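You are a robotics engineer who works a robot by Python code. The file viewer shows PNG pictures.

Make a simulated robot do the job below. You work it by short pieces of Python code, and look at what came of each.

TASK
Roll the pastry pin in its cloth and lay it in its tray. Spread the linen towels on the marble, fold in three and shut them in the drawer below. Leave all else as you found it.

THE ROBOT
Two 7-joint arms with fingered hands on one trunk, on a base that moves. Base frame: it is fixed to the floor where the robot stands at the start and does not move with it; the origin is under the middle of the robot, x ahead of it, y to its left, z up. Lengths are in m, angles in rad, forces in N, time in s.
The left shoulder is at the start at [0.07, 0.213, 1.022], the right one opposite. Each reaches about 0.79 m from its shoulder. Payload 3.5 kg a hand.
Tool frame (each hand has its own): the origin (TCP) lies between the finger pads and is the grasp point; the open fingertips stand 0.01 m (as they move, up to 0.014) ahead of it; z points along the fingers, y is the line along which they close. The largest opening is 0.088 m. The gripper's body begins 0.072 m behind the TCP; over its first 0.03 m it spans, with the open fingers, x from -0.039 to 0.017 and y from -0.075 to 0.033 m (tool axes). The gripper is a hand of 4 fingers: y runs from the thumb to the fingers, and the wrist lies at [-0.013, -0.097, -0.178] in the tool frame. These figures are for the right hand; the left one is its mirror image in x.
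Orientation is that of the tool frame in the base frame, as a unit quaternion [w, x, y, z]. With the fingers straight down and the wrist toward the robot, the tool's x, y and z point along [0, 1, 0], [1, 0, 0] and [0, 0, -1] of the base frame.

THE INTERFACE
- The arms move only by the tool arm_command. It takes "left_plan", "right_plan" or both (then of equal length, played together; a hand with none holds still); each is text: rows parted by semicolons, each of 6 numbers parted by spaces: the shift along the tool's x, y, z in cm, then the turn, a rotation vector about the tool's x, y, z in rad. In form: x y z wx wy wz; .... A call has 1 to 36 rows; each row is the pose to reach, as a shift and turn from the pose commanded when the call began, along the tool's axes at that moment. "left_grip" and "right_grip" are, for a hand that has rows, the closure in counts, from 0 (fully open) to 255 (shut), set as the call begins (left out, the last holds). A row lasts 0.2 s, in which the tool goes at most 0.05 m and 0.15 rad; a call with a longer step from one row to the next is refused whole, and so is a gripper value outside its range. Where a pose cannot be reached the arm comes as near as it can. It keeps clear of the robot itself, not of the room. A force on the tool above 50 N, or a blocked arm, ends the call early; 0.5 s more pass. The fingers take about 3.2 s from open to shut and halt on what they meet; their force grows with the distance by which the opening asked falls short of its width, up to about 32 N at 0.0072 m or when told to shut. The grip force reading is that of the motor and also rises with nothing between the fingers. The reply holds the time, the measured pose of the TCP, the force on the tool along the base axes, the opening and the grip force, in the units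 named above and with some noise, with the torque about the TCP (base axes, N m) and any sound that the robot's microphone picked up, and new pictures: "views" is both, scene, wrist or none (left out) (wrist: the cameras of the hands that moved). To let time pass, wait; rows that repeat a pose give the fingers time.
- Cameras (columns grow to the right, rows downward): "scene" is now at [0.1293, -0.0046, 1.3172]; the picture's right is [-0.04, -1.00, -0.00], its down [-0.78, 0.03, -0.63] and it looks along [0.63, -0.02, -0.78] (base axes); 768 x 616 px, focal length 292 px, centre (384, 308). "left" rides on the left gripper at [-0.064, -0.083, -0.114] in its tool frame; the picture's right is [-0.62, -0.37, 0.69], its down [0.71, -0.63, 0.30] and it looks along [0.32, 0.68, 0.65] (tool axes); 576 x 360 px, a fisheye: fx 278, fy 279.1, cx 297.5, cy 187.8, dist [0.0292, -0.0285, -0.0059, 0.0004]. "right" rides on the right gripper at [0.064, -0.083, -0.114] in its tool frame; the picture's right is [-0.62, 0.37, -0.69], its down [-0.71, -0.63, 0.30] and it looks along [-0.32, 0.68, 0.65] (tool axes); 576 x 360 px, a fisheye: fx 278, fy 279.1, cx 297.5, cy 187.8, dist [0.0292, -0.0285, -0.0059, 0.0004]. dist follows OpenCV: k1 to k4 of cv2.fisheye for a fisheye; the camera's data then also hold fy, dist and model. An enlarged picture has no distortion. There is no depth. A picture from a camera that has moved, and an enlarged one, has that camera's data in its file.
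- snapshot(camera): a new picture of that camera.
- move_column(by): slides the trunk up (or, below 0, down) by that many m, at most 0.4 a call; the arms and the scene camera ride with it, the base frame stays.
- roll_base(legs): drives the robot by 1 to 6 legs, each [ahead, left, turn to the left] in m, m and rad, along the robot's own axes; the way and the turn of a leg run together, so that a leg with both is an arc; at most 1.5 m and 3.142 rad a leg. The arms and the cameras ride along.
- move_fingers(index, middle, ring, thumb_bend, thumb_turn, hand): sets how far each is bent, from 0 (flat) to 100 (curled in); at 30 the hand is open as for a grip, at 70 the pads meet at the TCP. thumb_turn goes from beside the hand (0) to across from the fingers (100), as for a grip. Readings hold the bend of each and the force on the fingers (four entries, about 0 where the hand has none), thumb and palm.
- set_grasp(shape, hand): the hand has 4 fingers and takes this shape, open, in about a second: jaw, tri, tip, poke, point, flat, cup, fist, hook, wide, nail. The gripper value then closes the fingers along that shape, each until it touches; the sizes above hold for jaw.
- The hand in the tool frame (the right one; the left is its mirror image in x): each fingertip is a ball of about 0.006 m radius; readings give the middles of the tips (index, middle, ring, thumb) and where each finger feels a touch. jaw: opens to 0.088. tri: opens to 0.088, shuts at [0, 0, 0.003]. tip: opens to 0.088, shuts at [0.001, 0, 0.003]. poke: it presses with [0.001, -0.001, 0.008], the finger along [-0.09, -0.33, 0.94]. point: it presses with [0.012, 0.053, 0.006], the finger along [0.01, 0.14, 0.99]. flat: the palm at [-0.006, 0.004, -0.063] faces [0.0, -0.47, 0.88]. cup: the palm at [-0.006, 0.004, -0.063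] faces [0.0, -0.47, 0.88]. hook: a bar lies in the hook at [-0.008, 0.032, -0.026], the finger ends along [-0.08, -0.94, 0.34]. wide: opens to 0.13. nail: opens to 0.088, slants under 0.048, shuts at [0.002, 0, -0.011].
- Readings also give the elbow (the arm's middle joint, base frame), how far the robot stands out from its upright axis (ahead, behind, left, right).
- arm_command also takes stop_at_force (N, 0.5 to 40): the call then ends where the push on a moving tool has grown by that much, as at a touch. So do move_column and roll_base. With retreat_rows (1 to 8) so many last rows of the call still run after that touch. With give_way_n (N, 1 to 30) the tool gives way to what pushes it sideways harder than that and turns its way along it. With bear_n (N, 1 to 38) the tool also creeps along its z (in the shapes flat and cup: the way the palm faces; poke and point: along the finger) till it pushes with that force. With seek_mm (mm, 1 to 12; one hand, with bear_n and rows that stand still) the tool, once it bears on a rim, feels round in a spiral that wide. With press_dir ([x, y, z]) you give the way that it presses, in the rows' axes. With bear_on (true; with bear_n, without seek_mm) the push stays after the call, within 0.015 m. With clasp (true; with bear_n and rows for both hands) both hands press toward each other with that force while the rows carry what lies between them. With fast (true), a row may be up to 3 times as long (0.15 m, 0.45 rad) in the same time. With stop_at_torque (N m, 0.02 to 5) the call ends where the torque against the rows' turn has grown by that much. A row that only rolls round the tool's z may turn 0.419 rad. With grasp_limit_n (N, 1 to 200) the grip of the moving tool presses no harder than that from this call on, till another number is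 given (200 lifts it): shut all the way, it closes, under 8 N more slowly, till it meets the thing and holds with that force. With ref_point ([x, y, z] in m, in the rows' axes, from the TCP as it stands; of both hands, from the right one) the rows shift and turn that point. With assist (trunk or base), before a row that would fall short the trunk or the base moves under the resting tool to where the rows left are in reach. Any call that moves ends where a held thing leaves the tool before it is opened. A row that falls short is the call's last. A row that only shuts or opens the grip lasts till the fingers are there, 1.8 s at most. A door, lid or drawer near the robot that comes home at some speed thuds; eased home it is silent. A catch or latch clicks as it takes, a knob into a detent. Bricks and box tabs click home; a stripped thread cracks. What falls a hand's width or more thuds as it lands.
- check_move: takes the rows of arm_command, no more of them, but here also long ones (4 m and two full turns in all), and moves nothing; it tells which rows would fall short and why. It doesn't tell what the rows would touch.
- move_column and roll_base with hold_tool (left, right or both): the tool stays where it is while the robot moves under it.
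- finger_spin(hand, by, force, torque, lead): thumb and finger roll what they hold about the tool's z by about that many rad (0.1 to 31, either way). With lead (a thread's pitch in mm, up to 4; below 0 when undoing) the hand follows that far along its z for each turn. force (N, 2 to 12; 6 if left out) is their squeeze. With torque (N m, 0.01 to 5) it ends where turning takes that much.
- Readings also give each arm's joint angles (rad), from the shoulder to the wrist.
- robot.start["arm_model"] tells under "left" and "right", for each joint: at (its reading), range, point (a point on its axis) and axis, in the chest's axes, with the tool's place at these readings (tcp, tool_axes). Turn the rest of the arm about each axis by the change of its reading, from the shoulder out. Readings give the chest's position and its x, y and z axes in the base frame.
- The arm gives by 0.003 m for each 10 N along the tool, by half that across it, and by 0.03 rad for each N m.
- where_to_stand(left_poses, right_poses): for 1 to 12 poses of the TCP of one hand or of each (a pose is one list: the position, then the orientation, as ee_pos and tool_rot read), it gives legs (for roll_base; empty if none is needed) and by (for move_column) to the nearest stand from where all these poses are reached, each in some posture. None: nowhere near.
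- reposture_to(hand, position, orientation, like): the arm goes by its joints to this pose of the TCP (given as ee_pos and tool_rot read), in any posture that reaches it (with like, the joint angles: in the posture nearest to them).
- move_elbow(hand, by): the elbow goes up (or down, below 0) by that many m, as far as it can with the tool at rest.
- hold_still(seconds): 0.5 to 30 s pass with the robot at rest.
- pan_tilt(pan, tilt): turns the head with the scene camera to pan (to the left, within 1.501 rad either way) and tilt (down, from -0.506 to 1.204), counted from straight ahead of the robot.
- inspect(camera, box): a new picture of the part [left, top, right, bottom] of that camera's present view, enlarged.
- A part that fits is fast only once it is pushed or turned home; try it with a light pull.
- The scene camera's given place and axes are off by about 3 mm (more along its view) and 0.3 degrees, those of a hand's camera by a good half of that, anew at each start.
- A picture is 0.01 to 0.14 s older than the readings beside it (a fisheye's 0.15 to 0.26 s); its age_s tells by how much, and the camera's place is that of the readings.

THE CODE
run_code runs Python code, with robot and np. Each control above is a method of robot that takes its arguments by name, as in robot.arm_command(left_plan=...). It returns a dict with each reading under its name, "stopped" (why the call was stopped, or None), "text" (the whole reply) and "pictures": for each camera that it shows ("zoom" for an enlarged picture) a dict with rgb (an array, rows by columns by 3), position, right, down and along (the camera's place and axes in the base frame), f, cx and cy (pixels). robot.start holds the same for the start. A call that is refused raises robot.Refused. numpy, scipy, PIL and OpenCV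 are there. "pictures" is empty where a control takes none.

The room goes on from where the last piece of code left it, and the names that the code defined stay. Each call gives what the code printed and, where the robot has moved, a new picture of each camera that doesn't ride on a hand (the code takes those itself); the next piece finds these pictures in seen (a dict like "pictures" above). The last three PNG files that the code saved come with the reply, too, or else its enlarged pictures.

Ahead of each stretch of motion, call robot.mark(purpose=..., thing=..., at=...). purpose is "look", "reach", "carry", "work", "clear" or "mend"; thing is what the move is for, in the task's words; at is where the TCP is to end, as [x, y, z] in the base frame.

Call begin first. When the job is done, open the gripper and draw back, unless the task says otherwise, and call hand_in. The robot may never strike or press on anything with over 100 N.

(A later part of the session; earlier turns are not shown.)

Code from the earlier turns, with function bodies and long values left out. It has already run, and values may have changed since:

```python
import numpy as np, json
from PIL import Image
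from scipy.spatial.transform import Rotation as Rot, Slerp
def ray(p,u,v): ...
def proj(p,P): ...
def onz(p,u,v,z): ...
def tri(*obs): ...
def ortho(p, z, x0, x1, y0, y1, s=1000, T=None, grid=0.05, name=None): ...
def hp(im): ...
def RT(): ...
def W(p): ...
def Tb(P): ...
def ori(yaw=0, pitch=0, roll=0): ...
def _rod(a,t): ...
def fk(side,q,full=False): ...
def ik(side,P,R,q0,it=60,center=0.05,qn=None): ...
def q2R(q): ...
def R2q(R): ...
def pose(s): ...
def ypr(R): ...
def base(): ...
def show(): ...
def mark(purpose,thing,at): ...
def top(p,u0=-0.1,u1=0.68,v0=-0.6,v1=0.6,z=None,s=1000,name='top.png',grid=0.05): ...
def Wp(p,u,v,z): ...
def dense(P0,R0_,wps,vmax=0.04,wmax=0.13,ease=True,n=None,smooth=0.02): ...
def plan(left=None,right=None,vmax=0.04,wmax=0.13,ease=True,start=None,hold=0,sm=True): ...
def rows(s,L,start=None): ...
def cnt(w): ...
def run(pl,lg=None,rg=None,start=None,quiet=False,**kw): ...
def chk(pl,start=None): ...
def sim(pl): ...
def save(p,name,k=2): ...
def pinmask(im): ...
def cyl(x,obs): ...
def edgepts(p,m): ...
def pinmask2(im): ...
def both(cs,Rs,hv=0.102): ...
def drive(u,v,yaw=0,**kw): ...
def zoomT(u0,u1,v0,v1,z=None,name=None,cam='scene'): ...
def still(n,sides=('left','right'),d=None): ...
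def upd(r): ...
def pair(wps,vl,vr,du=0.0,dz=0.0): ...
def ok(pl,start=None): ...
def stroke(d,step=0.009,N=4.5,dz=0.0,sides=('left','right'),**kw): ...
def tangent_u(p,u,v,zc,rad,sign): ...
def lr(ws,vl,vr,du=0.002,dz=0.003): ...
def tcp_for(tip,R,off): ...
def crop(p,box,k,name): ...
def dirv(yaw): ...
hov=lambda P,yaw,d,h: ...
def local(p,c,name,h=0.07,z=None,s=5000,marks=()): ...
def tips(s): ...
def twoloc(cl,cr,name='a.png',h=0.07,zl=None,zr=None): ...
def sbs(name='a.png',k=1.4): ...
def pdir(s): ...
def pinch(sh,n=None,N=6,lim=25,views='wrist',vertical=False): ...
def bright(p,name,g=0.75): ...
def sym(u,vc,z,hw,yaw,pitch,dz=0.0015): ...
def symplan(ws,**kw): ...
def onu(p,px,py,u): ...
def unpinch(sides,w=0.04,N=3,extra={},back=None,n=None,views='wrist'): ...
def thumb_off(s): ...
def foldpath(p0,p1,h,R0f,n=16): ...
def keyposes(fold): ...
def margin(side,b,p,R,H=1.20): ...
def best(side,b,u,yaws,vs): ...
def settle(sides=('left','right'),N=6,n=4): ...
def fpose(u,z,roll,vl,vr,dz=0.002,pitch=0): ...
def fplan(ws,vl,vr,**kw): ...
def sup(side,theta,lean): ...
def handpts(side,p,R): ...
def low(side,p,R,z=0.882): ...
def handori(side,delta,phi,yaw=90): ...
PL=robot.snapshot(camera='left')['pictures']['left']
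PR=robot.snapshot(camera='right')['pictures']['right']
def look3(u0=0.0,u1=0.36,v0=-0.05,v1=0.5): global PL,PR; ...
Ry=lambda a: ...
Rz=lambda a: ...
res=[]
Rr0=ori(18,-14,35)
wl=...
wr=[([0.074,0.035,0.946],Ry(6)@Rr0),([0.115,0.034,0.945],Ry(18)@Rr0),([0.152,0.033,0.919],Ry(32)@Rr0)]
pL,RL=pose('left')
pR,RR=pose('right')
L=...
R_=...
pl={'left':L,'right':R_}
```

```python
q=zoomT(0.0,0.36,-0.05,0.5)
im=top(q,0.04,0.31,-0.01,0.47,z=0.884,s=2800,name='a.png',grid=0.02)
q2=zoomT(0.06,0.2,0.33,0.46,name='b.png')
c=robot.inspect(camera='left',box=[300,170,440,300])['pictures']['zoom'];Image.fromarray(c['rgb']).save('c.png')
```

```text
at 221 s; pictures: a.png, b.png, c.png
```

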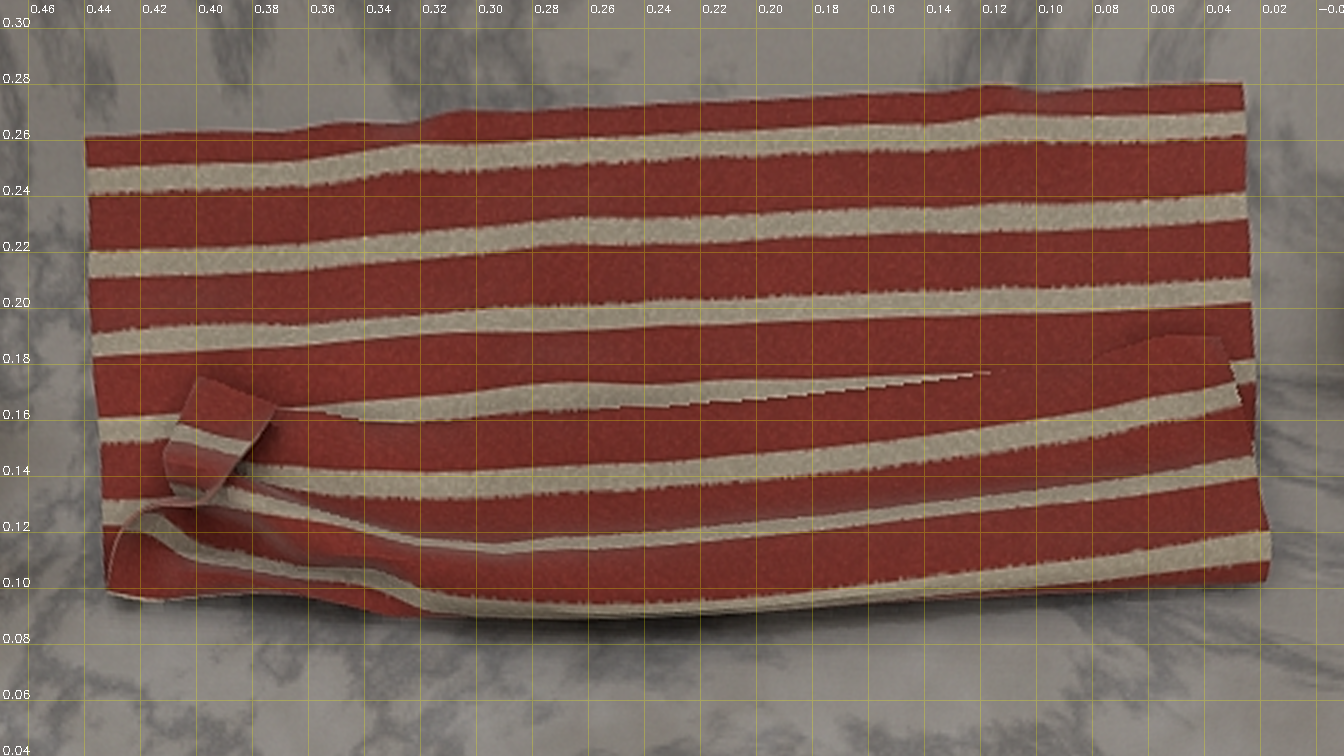

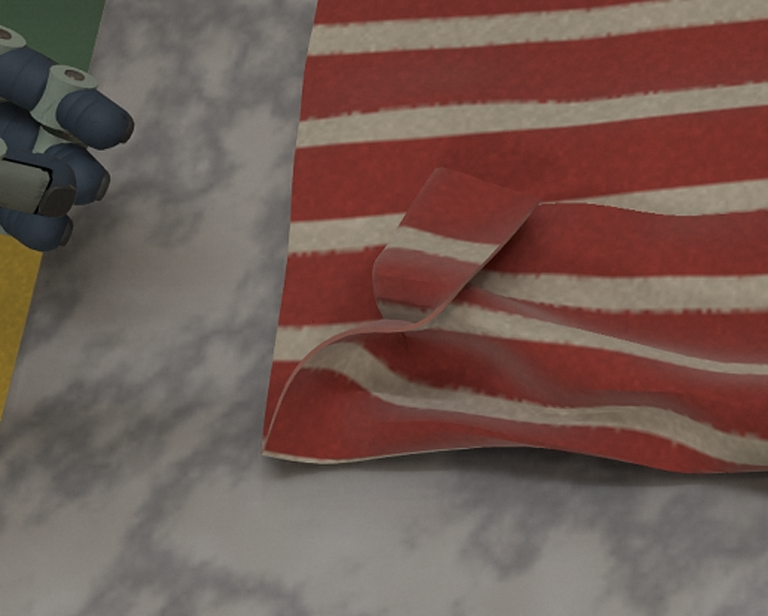

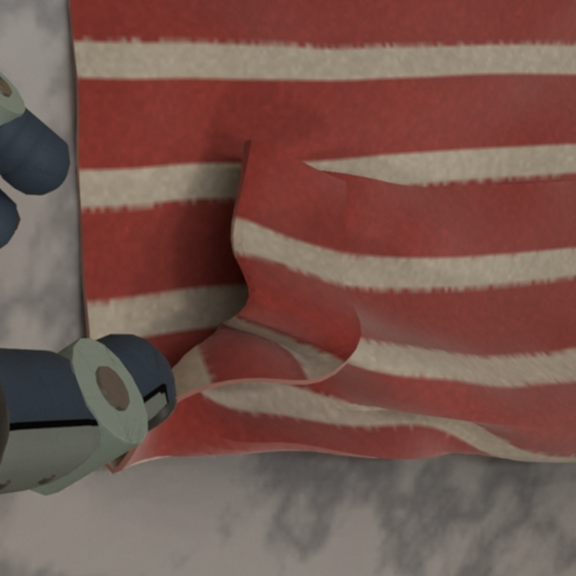

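```python
B=(-0.291,0.239,0)
for side,v in(('left',0.415),('right',0.05)):
  sg=1 if side=='left' else -1
  print(side,'pinch',margin(side,B,[0.25 if sg>0 else 0.267,v,0.89],ori(-90*sg,1,0))[0])
  for de in (61,50,40):
    for th in (40,60,80):
      for ph in (0,20,40,60):
        R=Ry(-th)@handori(side,de,-ph);p=[0.13,v,0.925];c=low(side,p,R);h=sg*R[:,0]
        ang=np.degrees(np.arctan2(-h[0],h[2]))
        zmin=0.925-c[1]+0.006
        if ang>-25 and zmin<0.94:
            print(de,th,ph,round(zmin,3),c[0],c[2],'hem',round(ang),round(h[1],2),'m',round(margin(side,B,[0.13,v,max(zmin,0.915)],R)[0],2))
```

```text
left pinch 0.8078600909843794
61 40 60 0.903 pipI [0.02 0.51 1.06] hem -10 -0.76 m -0.79
61 60 20 0.901 cam [-0.02  0.51  1.01] hem -20 -0.3 m -0.92
61 60 40 0.908 pipI [-0.02  0.51  1.01] hem -8 -0.56 m -1.5
61 60 60 0.92 knI [-0.02  0.51  1.01] hem 10 -0.76 m -2.09
61 80 40 0.932 knI [-0.04  0.51  0.96] hem 12 -0.56 m -3.25
50 40 40 0.892 pipI [0.03 0.55 1.04] hem -22 -0.49 m -0.34
50 40 60 0.902 pipI [0.03 0.55 1.04] hem -2 -0.66 m -0.92
50 60 20 0.912 cam [-0.    0.55  1.  ] hem -17 -0.26 m -0.71
50 60 40 0.907 pipI [-0.    0.55  1.  ] hem -2 -0.49 m -1.31
50 60 60 0.921 knI [-0.    0.55  1.  ] hem 18 -0.66 m -1.93
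50 80 40 0.932 knI [-0.02  0.55  0.95] hem 18 -0.49 m -2.21
40 40 40 0.893 cam [0.05 0.57 1.02] hem -17 -0.41 m -0.3
40 40 60 0.903 pipI [0.05 0.57 1.02] hem 3 -0.56 m -0.89
40 60 20 0.923 cam [0.02 0.57 0.99] hem -14 -0.22 m -0.52
40 60 40 0.914 cam [0.02 0.57 0.99] hem 3 -0.41 m -1.14
40 60 60 0.923 knI [0.02 0.57 0.99] hem 23 -0.56 m -1.77
40 80 40 0.934 cam [0.   0.57 0.95] hem 23 -0.41 m -1.97
right pinch 0.8172524470526199
61 40 60 0.903 pipI [ 0.02 -0.05  1.06] hem -10 0.76 m -0.84
61 60 20 0.901 cam [-0.02 -0.05  1.01] hem -20 0.3 m -0.9
61 60 40 0.908 pipI [-0.02 -0.05  1.01] hem -8 0.56 m -1.47
61 60 60 0.92 knI [-0.02 -0.05  1.01] hem 10 0.76 m -2.08
61 80 40 0.932 knI [-0.04 -0.05  0.96] hem 12 0.56 m -2.94
50 40 40 0.892 pipI [ 0.03 -0.08  1.04] hem -22 0.49 m -0.34
50 40 60 0.902 pipI [ 0.03 -0.08  1.04] hem -2 0.66 m -0.93
50 60 20 0.912 cam [-0.   -0.08  1.  ] hem -17 0.26 m -0.68
50 60 40 0.907 pipI [-0.   -0.08  1.  ] hem -2 0.49 m -1.28
50 60 60 0.921 knI [-0.   -0.08  1.  ] hem 18 0.66 m -1.91
50 80 40 0.932 knI [-0.02 -0.08  0.95] hem 18 0.49 m -2.16
40 40 40 0.893 cam [ 0.05 -0.11  1.02] hem -17 0.41 m -0.29
40 40 60 0.903 pipI [ 0.05 -0.11  1.02] hem 3 0.56 m -0.88
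40 60 20 0.923 cam [ 0.02 -0.11  0.99] hem -14 0.22 m -0.51
40 60 40 0.914 cam [ 0.02 -0.11  0.99] hem 3 0.41 m -1.14
40 60 60 0.923 knI [ 0.02 -0.11  0.99] hem 23 0.56 m -1.74
40 80 40 0.934 cam [ 0.   -0.11  0.95] hem 23 0.41 m -1.95
at 221 s; pictures: none, as the robot has not moved
```

```python
show()
print(robot.start['arm_model']['left']['joints'] if 'joints' in robot.start['arm_model']['left'] else robot.start['arm_model']['left'])
side='left';sg=1;v=0.415
for bu in(-0.291,-0.335):
  B=(bu,0.239,0)
  for de in (61,45):
    for th,ph in ((30,0),(45,0),(60,0),(70,0),(0,30),(0,50),(20,30)):
        R=Ry(-th)@handori(side,de,-ph);p=[0.13,v,0.925];c=low(side,p,R);h=sg*R[:,0]
        m,q=margin(side,B,p,R)
        print(bu,de,th,ph,c[0],c[1],'hem',round(np.degrees(np.arctan2(-h[0],h[2]))),'m',round(m,2),q.round(2))
```

```text
t 221.5 stopped None base [-0.2911  0.2392  0.    ] chest z 1.2015
  left [0.1409 0.4719 0.9396] [ 59.3 -64.1 -34.8] F [-0.7 -0.2 -0.4] open 0.0286 gf 0.1 ff [0.1, 0.0, 0.0, 0.0, 0.1, 0.0] q [ 1.91  1.27  0.83  1.85  0.55 -0.46 -0.01]
  right [ 0.1686 -0.0209  0.9371] [ -6.  -53.8  38.7] F [-0.1 -0.  -0.1] open 0.0292 gf 0.0 ff [0.0, 0.0, 0.0, 0.1, 0.0, 0.0] q [ 1.9   0.7   0.49  1.24  0.36 -1.17 -0.62]
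{'at': [2.44311, -0.06004, 0.99222, 1.78355, 0.95522, -0.10961, 0.23492], 'range': [[-1.15192, 2.96706], [-0.40143, 2.56563], [-2.56563, 2.56563], [0.03491, 2.51327], [-1.46608, 1.46608], [-2.00713, 2.00713], [-3.00197, 3.00197]], 'point': [[0.0674, 0.1468, 0.0001], [0.0674, 0.2143, 0.0], [0.1241, 0.2091, 0.0679], [0.2675, 0.1728, 0.2149], [0.3419, -0.0124, 0.1143], [0.3912, -0.0138, 0.0615], [0.4243, -0.0135, 0.0175]], 'axis': [[0.0, -1.0, 0.0014], [-0.7675, 0.0009, 0.6411], [-0.6399, 0.0589, -0.7662], [0.6636, 0.5451, -0.5124], [0.7073, -0.2342, 0.667], [-0.1843, -0.972, -0.1458], [-0.601, -0.006, 0.7992]], 'slides': [False, False, False, False, False, False, False], 'tcp': [0.488, -0.0252, -0.1165], 'tool_axes': [[-0.0017, 1.0, 0.0062], [1.0, 0.0017, -0.001], [-0.001, 0.0062, -1.0]]}
-0.291 61 30 0 ring 0.049 hem -60 m 0.25 [ 2.31  0.58 -0.06  2.27 -0.48  0.11 -2.3 ]
-0.291 61 45 0 ring 0.053 hem -45 m 0.16 [ 2.18  0.66 -0.12  2.35 -0.76  0.32 -2.73]
-0.291 61 60 0 cam 0.026 hem -30 m -0.38 [ 1.9   0.66 -0.15  2.35 -1.23  0.37 -3.  ]
-0.291 61 70 0 cam 0.004 hem -20 m -0.88 [ 1.7   0.75 -0.03  2.33 -1.38  0.32 -3.  ]
-0.291 61 0 30 ring 0.042 hem -74 m 0.56 [ 2.28  0.43  0.05  1.96 -0.32 -0.53 -2.24]
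-0.291 61 0 50 ring 0.045 hem -60 m 0.45 [ 2.29  0.33 -0.04  1.97 -0.42 -0.54 -2.55]
-0.291 61 20 30 ring 0.048 hem -54 m 0.32 [ 2.34  0.43 -0.08  2.19 -0.44 -0.1  -2.55]
-0.291 45 30 0 ring 0.05 hem -60 m 0.42 [ 2.2   0.71 -0.1   2.1  -0.69 -0.23 -2.39]
-0.291 45 45 0 cam 0.041 hem -45 m 0.28 [ 2.1   0.73 -0.16  2.16 -0.9  -0.1  -2.72]
-0.291 45 60 0 cam 0.013 hem -30 m -0.09 [ 1.92  0.72 -0.19  2.15 -1.18 -0.04 -3.  ]
-0.291 45 70 0 cam -0.006 hem -20 m -0.42 [ 1.77  0.65 -0.2   2.11 -1.43 -0.01 -3.  ]
-0.291 45 0 30 ring 0.046 hem -68 m 0.66 [ 2.17  0.6   0.02  1.86 -0.55 -0.66 -2.29]
-0.291 45 0 50 ring 0.05 hem -50 m 0.41 [ 2.17  0.49 -0.09  1.87 -0.68 -0.65 -2.59]
-0.291 45 20 30 ring 0.052 hem -48 m 0.35 [ 2.22  0.56 -0.15  2.05 -0.72 -0.35 -2.65]
-0.335 61 30 0 ring 0.049 hem -60 m 0.41 [ 2.26  0.53 -0.    2.1  -0.47  0.03 -2.18]
-0.335 61 45 0 ring 0.053 hem -45 m 0.32 [ 2.17  0.56 -0.08  2.19 -0.74  0.27 -2.54]
-0.335 61 60 0 cam 0.026 hem -30 m 0.01 [ 1.95  0.6  -0.09  2.21 -1.11  0.39 -3.  ]
-0.335 61 70 0 cam 0.004 hem -20 m -0.45 [ 1.76  0.53 -0.12  2.16 -1.46  0.41 -3.  ]
-0.335 61 0 30 ring 0.042 hem -74 m 0.75 [ 2.2   0.4   0.1   1.76 -0.34 -0.63 -2.17]
-0.335 61 0 50 ring 0.045 hem -60 m 0.54 [ 2.21  0.32  0.01  1.77 -0.45 -0.64 -2.47]
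-0.335 61 20 30 ring 0.048 hem -54 m 0.5 [ 2.28  0.39 -0.03  2.02 -0.45 -0.19 -2.46]
-0.335 45 30 0 ring 0.05 hem -60 m 0.59 [ 2.13  0.68 -0.    1.93 -0.69 -0.28 -2.26]
-0.335 45 45 0 cam 0.041 hem -45 m 0.44 [ 2.06  0.68 -0.07  2.   -0.89 -0.12 -2.57]
-0.335 45 60 0 cam 0.013 hem -30 m 0.11 [ 1.92  0.69 -0.08  2.01 -1.11 -0.04 -2.89]
-0.335 45 70 0 cam -0.006 hem -20 m -0.13 [ 1.79  0.65 -0.1   1.97 -1.32  0.   -3.  ]
-0.335 45 0 30 ring 0.046 hem -68 m 0.82 [ 2.07  0.58  0.12  1.66 -0.57 -0.75 -2.19]
-0.335 45 0 50 ring 0.05 hem -50 m 0.53 [ 2.09  0.49  0.01  1.66 -0.7  -0.74 -2.48]
-0.335 45 20 30 ring 0.052 hem -48 m 0.47 [ 2.15  0.54 -0.07  1.87 -0.72 -0.42 -2.53]
at 221 s; pictures: none, as the robot has not moved
```

```python
for bu in(-0.335,-0.35):
  B=(bu,0.235,0)
  for yw in (90,78,68):
    print(bu,yw,'pinch',round(margin('left',B,[0.248,0.412,0.889],ori(-yw,1))[0],2),round(margin('right',B,[0.268,0.054,0.893],ori(yw,1))[0],2))
    for th in (55,65,75):
      for le in (0,12):
        R=Ry(-th)@ori(-yw,le);p=[0.125,0.415,0.915];c=low('left',p,R)
        R2=Ry(-th)@ori(yw,le);p2=[0.132,0.048,0.918]
        print('   ',th,le,c[0],c[1],'m',round(margin('left',B,p,R)[0],2),round(margin('right',B,p2,R2)[0],2))
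```

```text
-0.335 90 pinch 0.76 0.74
    55 0 cam 0.028 m 0.13 0.16
    55 12 cam 0.017 m 0.17 0.21
    65 0 cam 0.005 m -0.27 -0.19
    65 12 cam -0.003 m -0.08 -0.03
    75 0 cam -0.017 m -0.76 -0.67
    75 12 cam -0.022 m -0.42 -0.33
-0.335 78 pinch 0.79 0.78
    55 0 cam 0.015 m 0.12 0.16
    55 12 cam -0.0 m 0.17 0.21
    65 0 cam -0.009 m -0.25 -0.17
    65 12 cam -0.022 m -0.05 0.0
    75 0 cam -0.033 m -0.64 -0.55
    75 12 cam -0.042 m -0.3 -0.24
-0.335 68 pinch 0.79 0.78
    55 0 cam 0.006 m 0.11 0.16
    55 12 cam -0.012 m 0.17 0.21
    65 0 cam -0.019 m -0.21 -0.14
    65 12 cam -0.035 m -0.02 0.03
    75 0 cam -0.043 m -0.5 -0.4
    75 12 cam -0.056 m -0.21 -0.15
-0.35 90 pinch 0.74 0.55
    55 0 cam 0.028 m 0.2 0.24
    55 12 cam 0.017 m 0.23 0.26
    65 0 cam 0.005 m -0.14 -0.08
    65 12 cam -0.003 m 0.0 0.04
    75 0 cam -0.017 m -0.62 -0.53
    75 12 cam -0.022 m -0.29 -0.23
-0.35 78 pinch 0.77 0.75
    55 0 cam 0.015 m 0.2 0.24
    55 12 cam -0.0 m 0.23 0.27
    65 0 cam -0.009 m -0.13 -0.06
    65 12 cam -0.022 m 0.02 0.06
    75 0 cam -0.033 m -0.52 -0.42
    75 12 cam -0.042 m -0.21 -0.15
-0.35 68 pinch 0.78 0.76
    55 0 cam 0.006 m 0.19 0.24
    55 12 cam -0.012 m 0.23 0.27
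    65 0 cam -0.019 m -0.11 -0.03
    65 12 cam -0.035 m 0.04 0.08
    75 0 cam -0.043 m -0.38 -0.3
    75 12 cam -0.056 m -0.13 -0.07
at 221 s; pictures: none, as the robot has not moved
```

```python
mark('reach','red linen towel',[0.134,0.345,0.894])
drive(-0.35,0.235,0);show()
RLp=ori(-85,1);RRp=ori(85,1)
pL,RL=pose('left');pR,RR=pose('right')
def mid(Ra,Rb,f=0.5): return Slerp([0,1],Rot.from_matrix([Ra,Rb]))(f).as_matrix()
pl=plan(left=[([0.11,0.41,0.952],mid(RL,RLp,0.55)),([0.132,0.345,0.918],RLp),([0.134,0.345,0.894],RLp)],
        right=[([0.17,0.0,0.955],mid(RR,RRp,0.55)),([0.25,0.05,0.925],RRp),([0.262,0.054,0.915],RRp)],vmax=0.022,wmax=0.14)
print(min(low('left',p,R)[1] for p,R in pl['left']),min(low('right',p,R)[1] for p,R in pl['right']))
sim(pl)
if ok(pl):
    r=run(pl)
    mark('work','red linen towel',[0.152,0.445,0.894])
    pl=plan(left=[([0.152,0.44,0.8935],RLp),([0.165,0.455,0.903],RLp),([0.215,0.43,0.918],RLp),([0.243,0.412,0.908],RLp)],vmax=0.018)
    if ok(pl): r=run(pl)
look3()
```

```text
t 223.0 stopped None base [-0.3521  0.2331  0.    ] chest z 1.2016
  left [0.0806 0.4666 0.9393] [ 59.3 -64.1 -34.8] F [-1.   0.2 -0.5] open 0.0286 gf 0.0 ff [0.0, 0.1, 0.1, 0.0, 0.0, 0.1] q [ 1.91  1.27  0.83  1.84  0.54 -0.46 -0.01]
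  right [ 0.1084 -0.0261  0.9376] [ -6.2 -54.   38.6] F [-0.5 -0.4 -0.1] open 0.0292 gf 0.0 ff [0.0, 0.0, 0.0, 0.0, 0.0, 0.0] q [ 1.9   0.7   0.49  1.23  0.36 -1.18 -0.62]
0.006 0.027
left maxerr 0.0 minmargin 0.68 q end [ 1.9   0.57  0.68  1.66  0.18 -0.44 -1.79] elbow [-0.0302  0.5918  1.2628]
right maxerr 0.0 minmargin 0.75 q end [ 1.71  0.35  0.48  0.8  -0.26 -1.03 -1.52] elbow [ 0.0005 -0.0665  1.2151]
20 rows: every row is in reach
t 228.0 stopped None base [-0.352   0.2332  0.    ] chest z 1.202
  left [0.1341 0.3448 0.8932] [-85.1   1.1  -0.2] F [0.  0.2 0. ] open 0.0286 gf 0.0 ff [0.0, 0.0, 0.0, 0.0, 0.0, 0.0] q [ 1.91  0.57  0.66  1.67  0.16 -0.44 -1.78]
  right [0.2634 0.0542 0.9153] [84.9  1.2 -0.1] F [-0.3 -0.2  0.1] open 0.0292 gf 0.0 ff [0.1, 0.1, 0.0, 0.0, 0.1, 0.0] q [ 1.73  0.36  0.47  0.84 -0.26 -1.   -1.52]
14 rows: every row is in reach
t 231.3 stopped None base [-0.352   0.2332  0.    ] chest z 1.2014
  left [0.2435 0.4117 0.909 ] [-85.3   1.1   0.1] F [-0.1  0.2 -0.4] open 0.0286 gf 0.2 ff [0.0, 0.1, 0.1, 0.0, 0.0, 0.0] q [ 1.77  0.45  0.65  1.03  0.12 -0.91 -1.82]
  right [0.2631 0.0541 0.9153] [84.9  1.2 -0.1] F [-0.3  0.   0.2] open 0.0292 gf 0.1 ff [0.0, 0.0, 0.0, 0.0, 0.0, 0.0] q [ 1.74  0.36  0.47  0.85 -0.26 -1.   -1.52]
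at 231 s; pictures: scene, z.png, w.png
```

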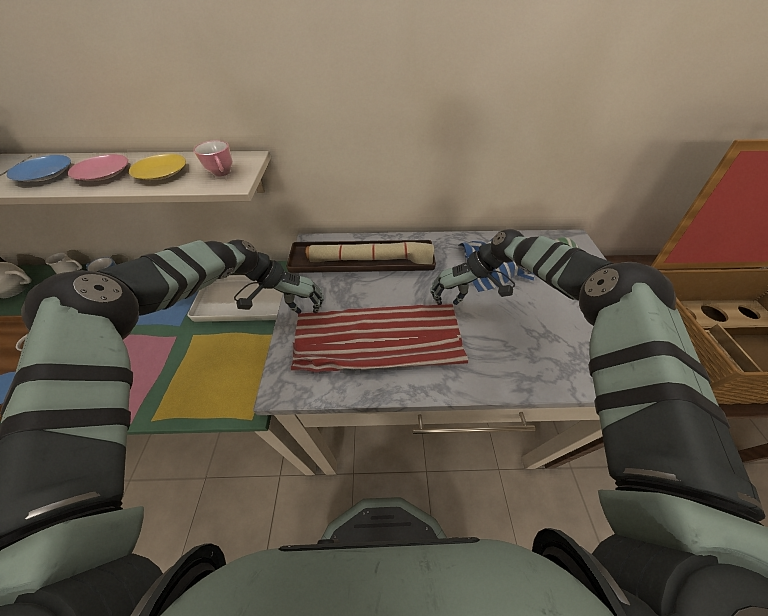

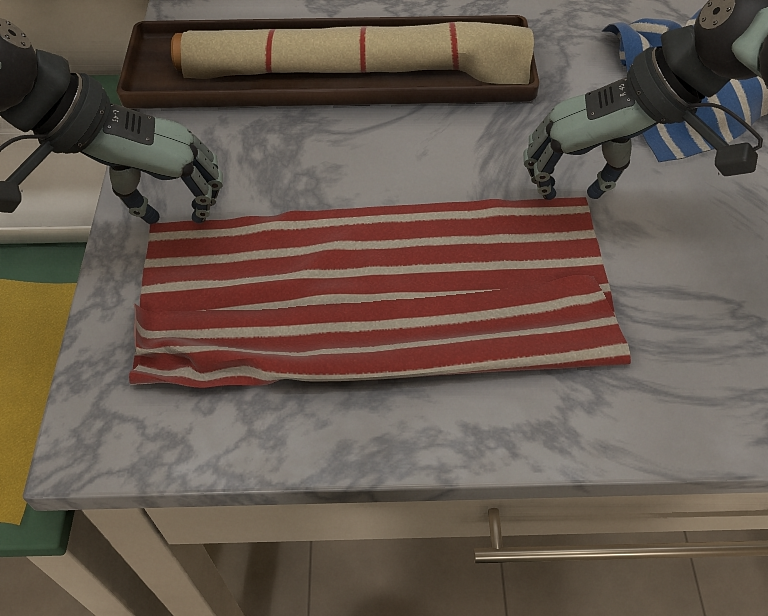

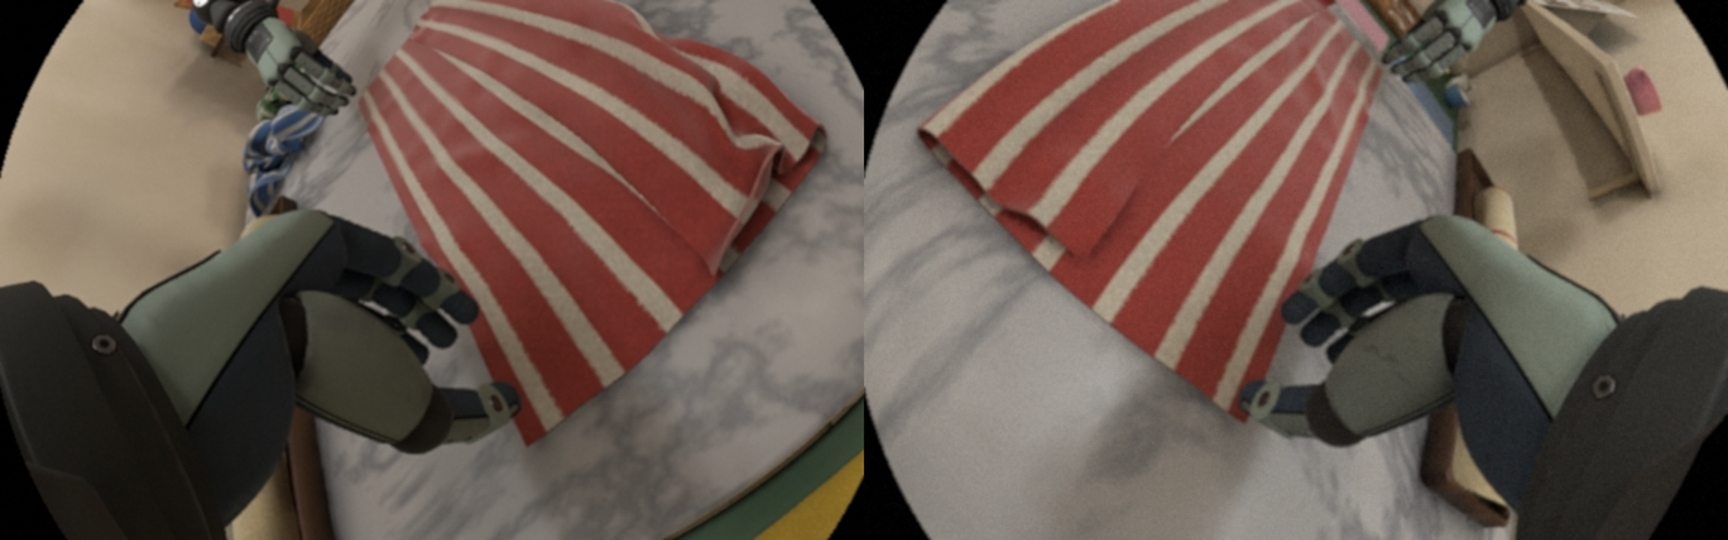

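```python
twoloc((0.24,0.42),(0.26,0.05),zl=0.878,zr=0.882,h=0.06)
print(tips('left'),tips('right'))
q=zoomT(0.0,0.36,-0.05,0.5)
im=top(q,0.04,0.31,-0.01,0.47,z=0.884,s=2800,name='b.png',grid=0.02)
```

```text
[[0.2391 0.3917 0.9058]
 [0.2542 0.3925 0.906 ]
 [0.2684 0.3925 0.9097]
 [0.2413 0.4322 0.9069]] [[0.2589 0.0745 0.9122]
 [0.2736 0.0728 0.9126]
 [0.2876 0.0716 0.9162]
 [0.261  0.0335 0.913 ]]
at 231 s; pictures: a.png, b.png
```

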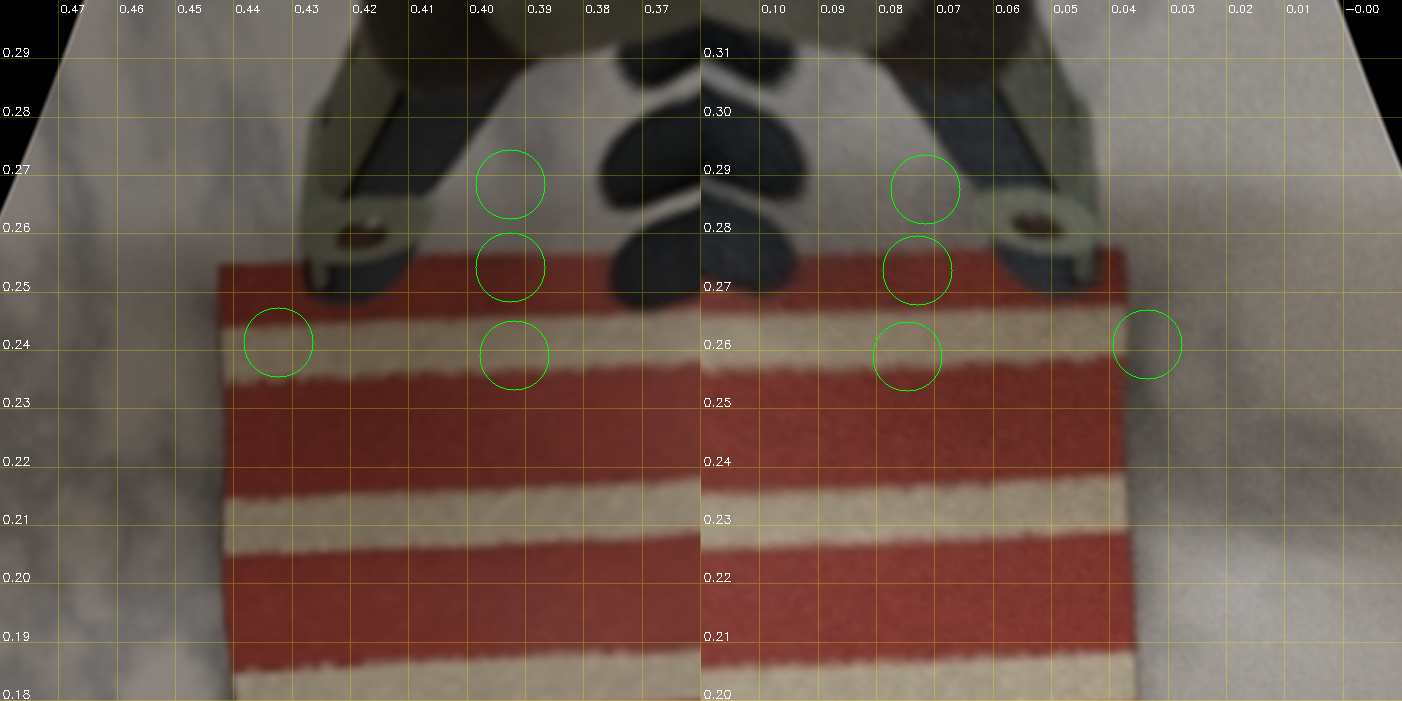

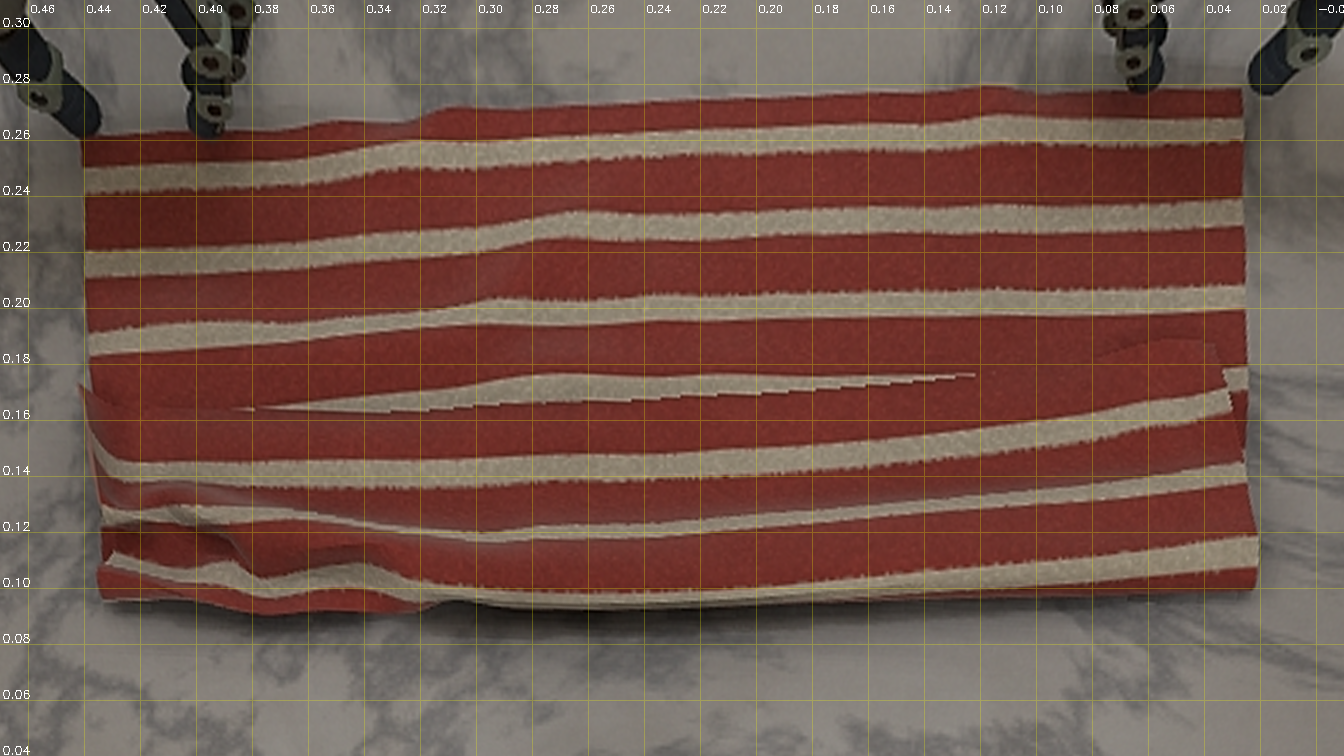

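```python
mark('reach','red linen towel',[0.243,0.413,0.889])
pl=plan(left=[([0.243,0.4125,0.898],RLp),([0.243,0.4125,0.891],RLp)],right=[([0.265,0.067,0.904],RRp),([0.265,0.067,0.896],RRp)],vmax=0.008)
r=run(pl,quiet=True);settle(N=6)
pinch({'left':0.014,'right':0.014},N=6,lim=20)
look3()
```

```text
t 234.2 stopped None base [-0.352   0.2332  0.    ] chest z 1.2016
  left [0.2425 0.4125 0.886 ] [-84.6   0.6   0.3] F [-1.   0.9  6. ] open 0.0289 gf 0.0 ff [0.0, 0.0, 0.0, 0.0, 0.0, 0.0] q [ 1.71  0.43  0.65  0.98  0.09 -0.89 -1.83]
  right [0.2644 0.0672 0.8948] [85.   0.6 -0.2] F [ 0.2 -0.5  5.4] open 0.0296 gf 0.1 ff [0.0, 0.0, 0.0, 0.1, 0.1, 0.1] q [ 1.67  0.32  0.48  0.78 -0.26 -0.98 -1.52]
t 236.3 stopped None base [-0.352   0.2332  0.    ] chest z 1.2015
  left [0.2439 0.3984 0.8866] [-84.7   0.7   0.3] F [ 0.6 -0.6  4.3] open 0.0 gf 19.7 ff [0.0, 0.1, 0.0, 0.0, 0.0, 0.0] q [ 1.71  0.41  0.66  0.99  0.09 -0.87 -1.81]
  right [0.2661 0.082  0.896 ] [85.   0.9 -0.2] F [-1.8 -0.3  8.7] open 0.0 gf 20.1 ff [0.0, 0.1, 0.0, 0.0, 0.0, 0.1] q [ 1.67  0.29  0.49  0.79 -0.25 -0.97 -1.5 ]
at 237 s; pictures: scene, z.png, w.png
```

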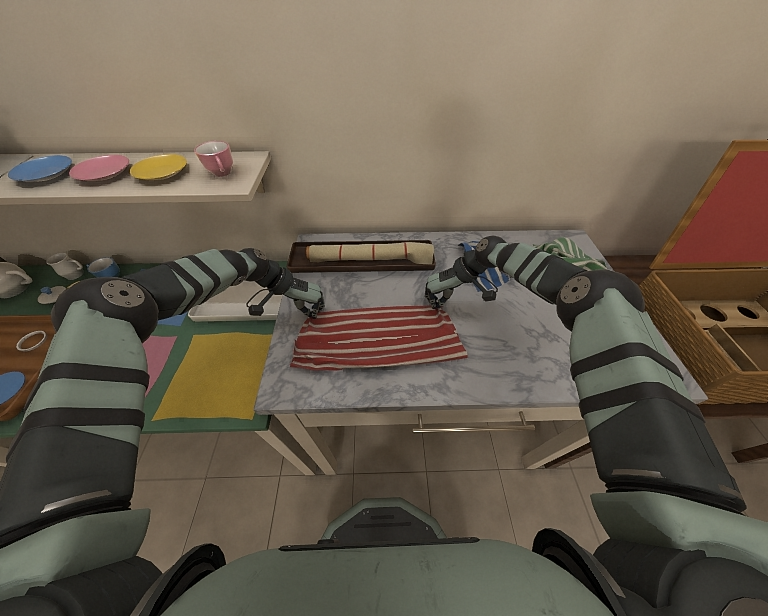

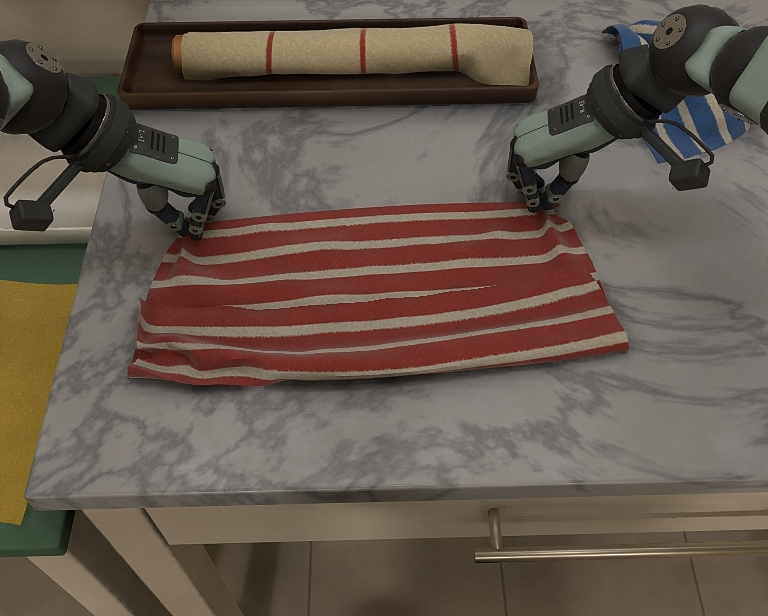

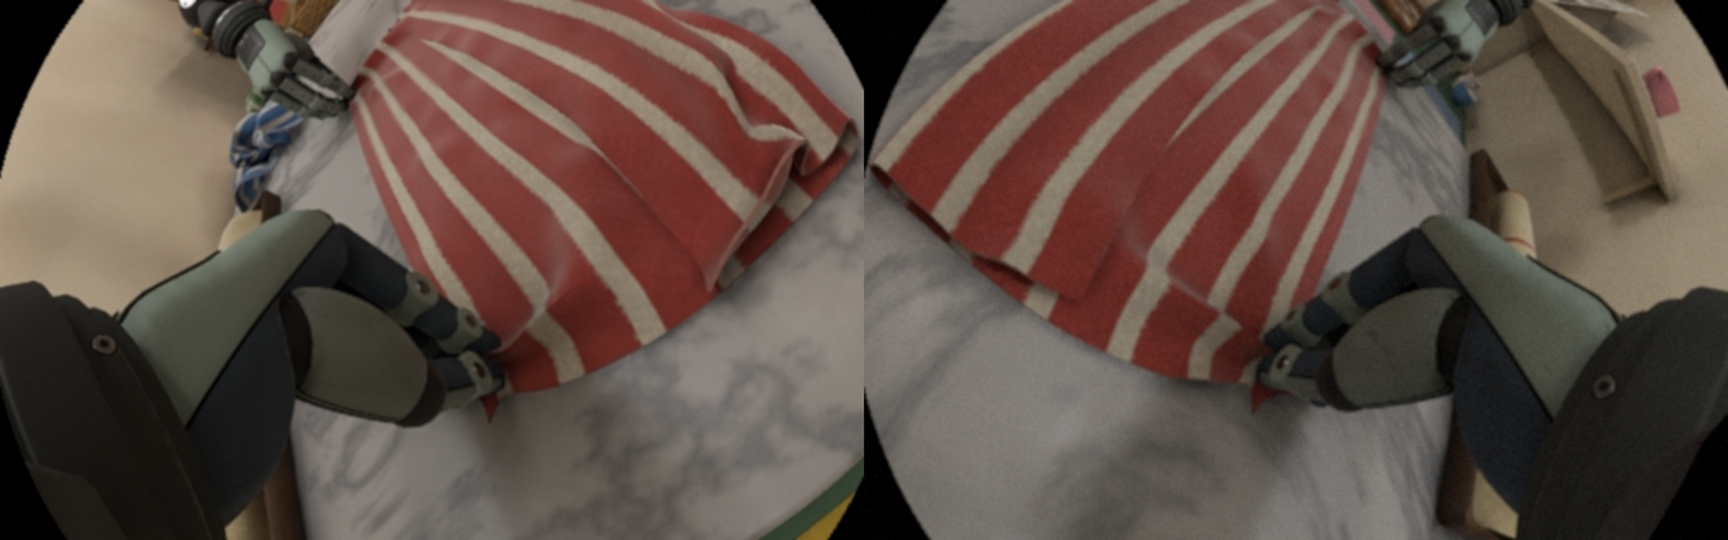

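```python
def arc(side,h,r0,r1,z0,v0,v1,angs,ths,R0):
    out=[]
    for a,th in zip(angs,ths):
        f=a/angs[-1];r=r0+(r1-r0)*f
        out.append(([h+r*np.cos(np.radians(a)),v0+(v1-v0)*min(1,f*1.6),z0+r*np.sin(np.radians(a))],Ry(-th)@R0))
    return out
wl=arc('left',0.174,0.070,0.064,0.886,0.3984,0.402,[25,55,85,110],[8,22,36,46],RLp)
wr=arc('right',0.190,0.076,0.070,0.892,0.082,0.078,[25,55,85,110],[8,22,36,46],RRp)
pl=plan(left=wl,right=wr,vmax=0.014,wmax=0.10)
sim(pl)
if ok(pl):
    mark('work','red linen towel',[0.119,0.402,0.912])
    r=run(pl)
look3()
```

```text
left maxerr 0.0 minmargin 0.42 q end [ 2.17  0.62  0.07  2.1  -0.63  0.24 -2.41] elbow [-0.0663  0.6183  1.3139]
right maxerr 0.0 minmargin 0.46 q end [ 2.2   0.43 -0.04  2.06 -0.77  0.28 -2.27] elbow [-0.0474 -0.1005  1.3362]
12 rows: every row is in reach
t 239.5 stopped None base [-0.352   0.2332  0.    ] chest z 1.2009
  left [0.1523 0.4025 0.9434] [-82.8   6.3  45.4] F [-0.1 -1.1 -0.6] open 0.0 gf 20.2 ff [0.0, 0.0, 0.0, 0.0, 0.1, 0.0] q [ 2.05  0.96  0.44  2.11 -0.24  0.19 -2.56]
  right [0.1652 0.0776 0.9544] [ 82.7   6.2 -45.3] F [ 0.1  0.8 -0.5] open 0.0 gf 19.7 ff [0.0, 0.1, 0.0, 0.0, 0.0, 0.2] q [ 2.19  0.6   0.12  2.08 -0.57  0.24 -2.35]
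  off right [-0.0008 -0.0004 -0.0034]
at 240 s; pictures: scene, z.png, w.png
```

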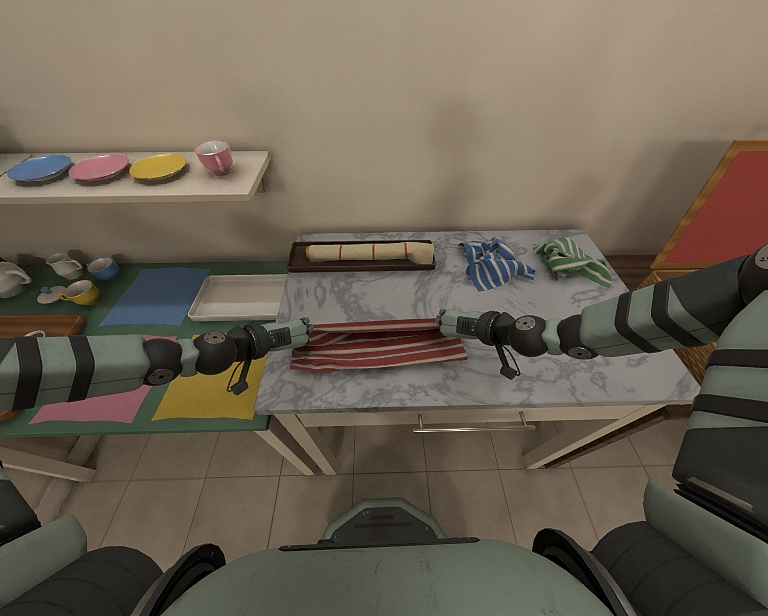

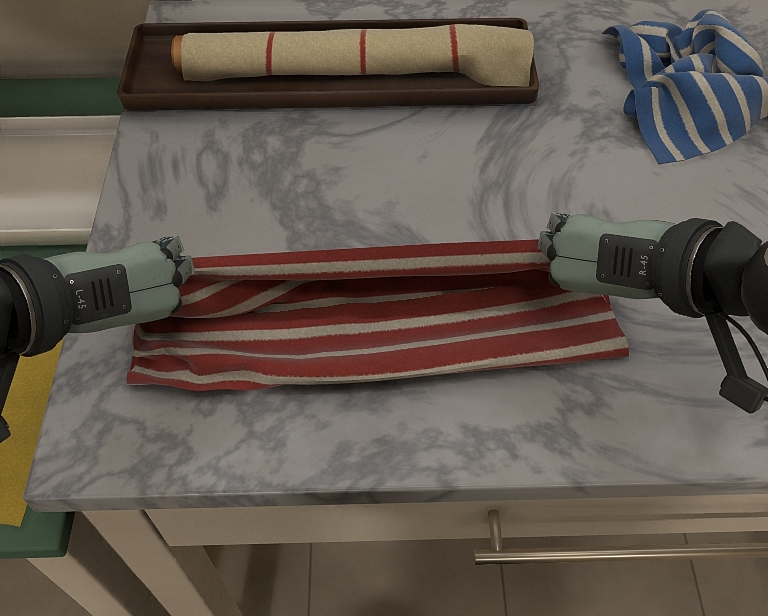

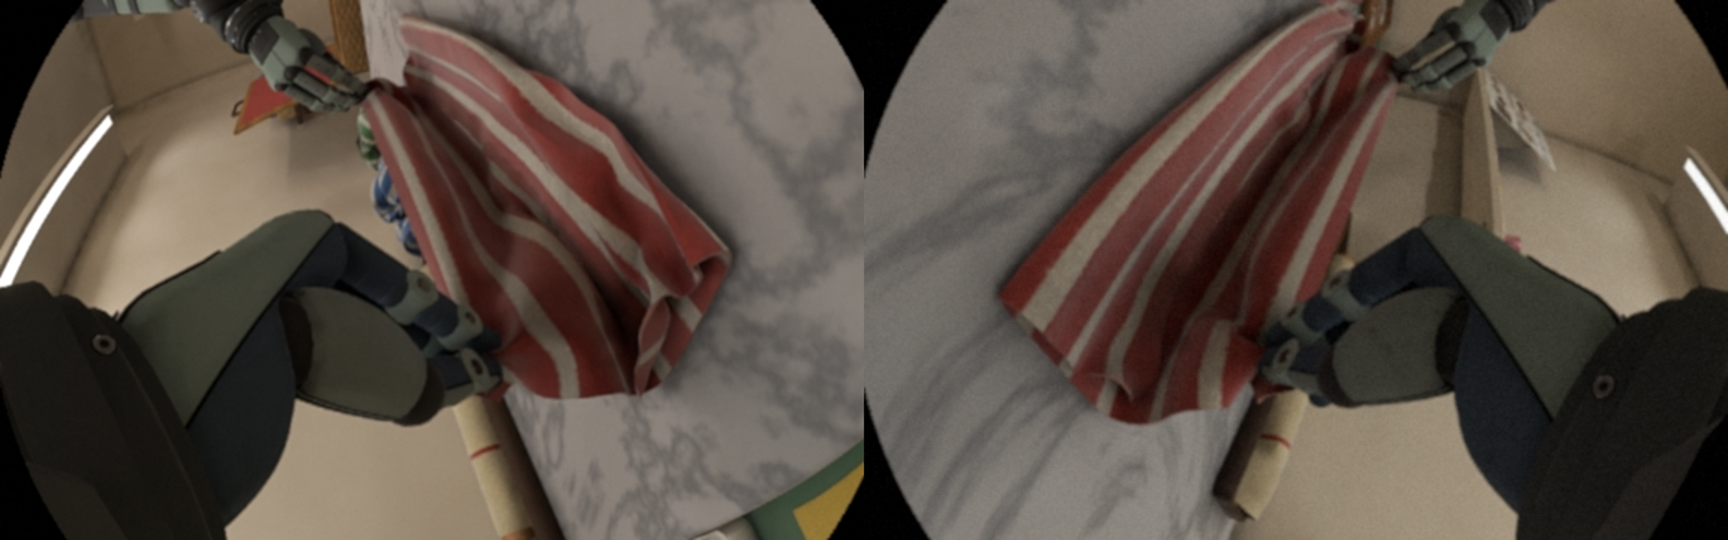

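```python
for P,z,pts in((PL,0.880,[(430,262),(487,172),(460,222)]),(PR,0.884,[(165,279),(92,198),(130,238)])):
    print([Wp(P,x,y,z).round(3) for x,y in pts])
c=robot.inspect(camera='left',box=[290,110,510,300])['pictures']['zoom'];d=robot.inspect(camera='right',box=[70,110,290,300])['pictures']['zoom']
Image.fromarray(np.hstack([c['rgb'],d['rgb']])).save('a.png')
q=zoomT(0.0,0.36,-0.05,0.5)
im=top(q,0.04,0.31,-0.01,0.47,z=0.884,s=2800,name='b.png',grid=0.02)
```

```text
[array([0.166, 0.437, 0.88 ]), array([0.09 , 0.439, 0.88 ]), array([0.123, 0.439, 0.88 ])]
[array([0.201, 0.04 , 0.884]), array([0.111, 0.033, 0.884]), array([0.148, 0.038, 0.884])]
at 240 s; pictures: a.png, b.png
```

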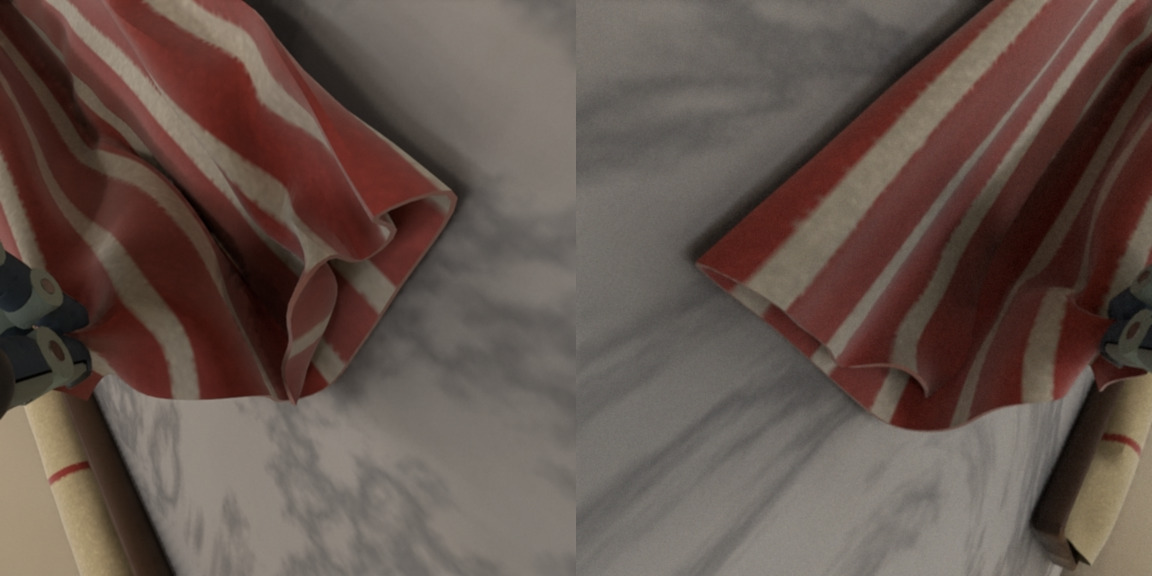

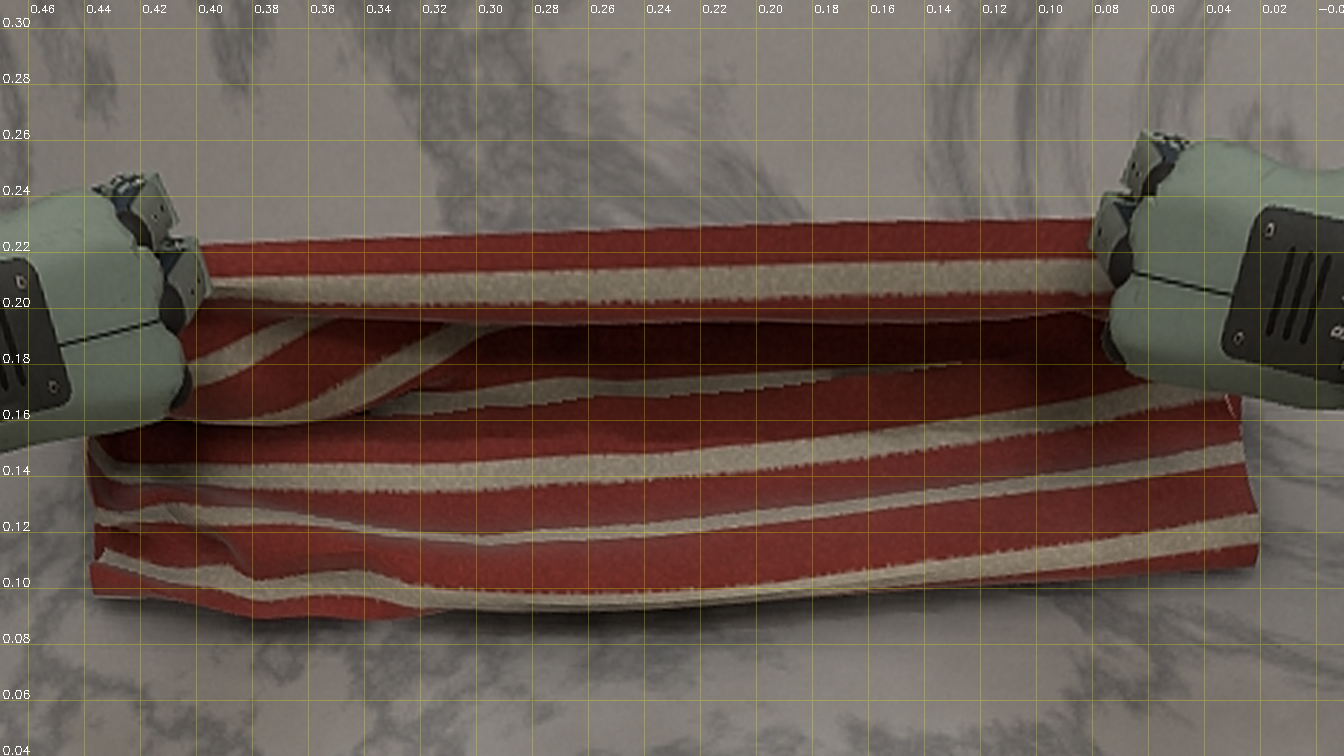

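```python
RLf=Ry(-60)@ori(-85,9);RRf=Ry(-60)@ori(85,9)
pl=plan(left=[([0.134,0.401,0.936],Ry(-54)@ori(-85,5)),([0.121,0.396,0.926],RLf)],right=[([0.148,0.079,0.945],Ry(-54)@ori(85,5)),([0.135,0.084,0.931],RRf)],vmax=0.009,wmax=0.07)
print(min(low('left',p,R)[1] for p,R in pl['left']),min(low('right',p,R)[1] for p,R in pl['right']))
sim(pl)
if ok(pl): r=run(pl)
look3()
```

```text
0.013 0.018
left maxerr 0.0 minmargin 0.1 q end [ 1.88  0.64 -0.04  2.08 -1.16  0.21 -2.91] elbow [-0.0469  0.6245  1.2448]
right maxerr 0.0 minmargin 0.16 q end [ 1.89  0.58 -0.02  2.05 -1.16  0.24 -2.84] elbow [-0.0384 -0.1403  1.2512]
7 rows: every row is in reach
t 242.0 stopped None base [-0.352   0.2332  0.    ] chest z 1.2018
  left [0.1208 0.3952 0.9257] [-79.6  17.9  59.9] F [-0.1  0.2 -0.6] open 0.0 gf 20.1 ff [0.1, 0.0, 0.0, 0.0, 0.0, 0.0] q [ 1.82  0.94  0.27  2.11 -0.81  0.11 -3.02]
  right [0.1364 0.0828 0.93  ] [ 80.4  17.3 -59.6] F [ 0.1 -0.2  0.1] open 0.0 gf 20.2 ff [0.0, 0.0, 0.0, 0.0, 0.0, 0.0] q [ 1.87  0.76  0.15  2.07 -0.94  0.18 -2.91]
at 242 s; pictures: scene, z.png, w.png
```

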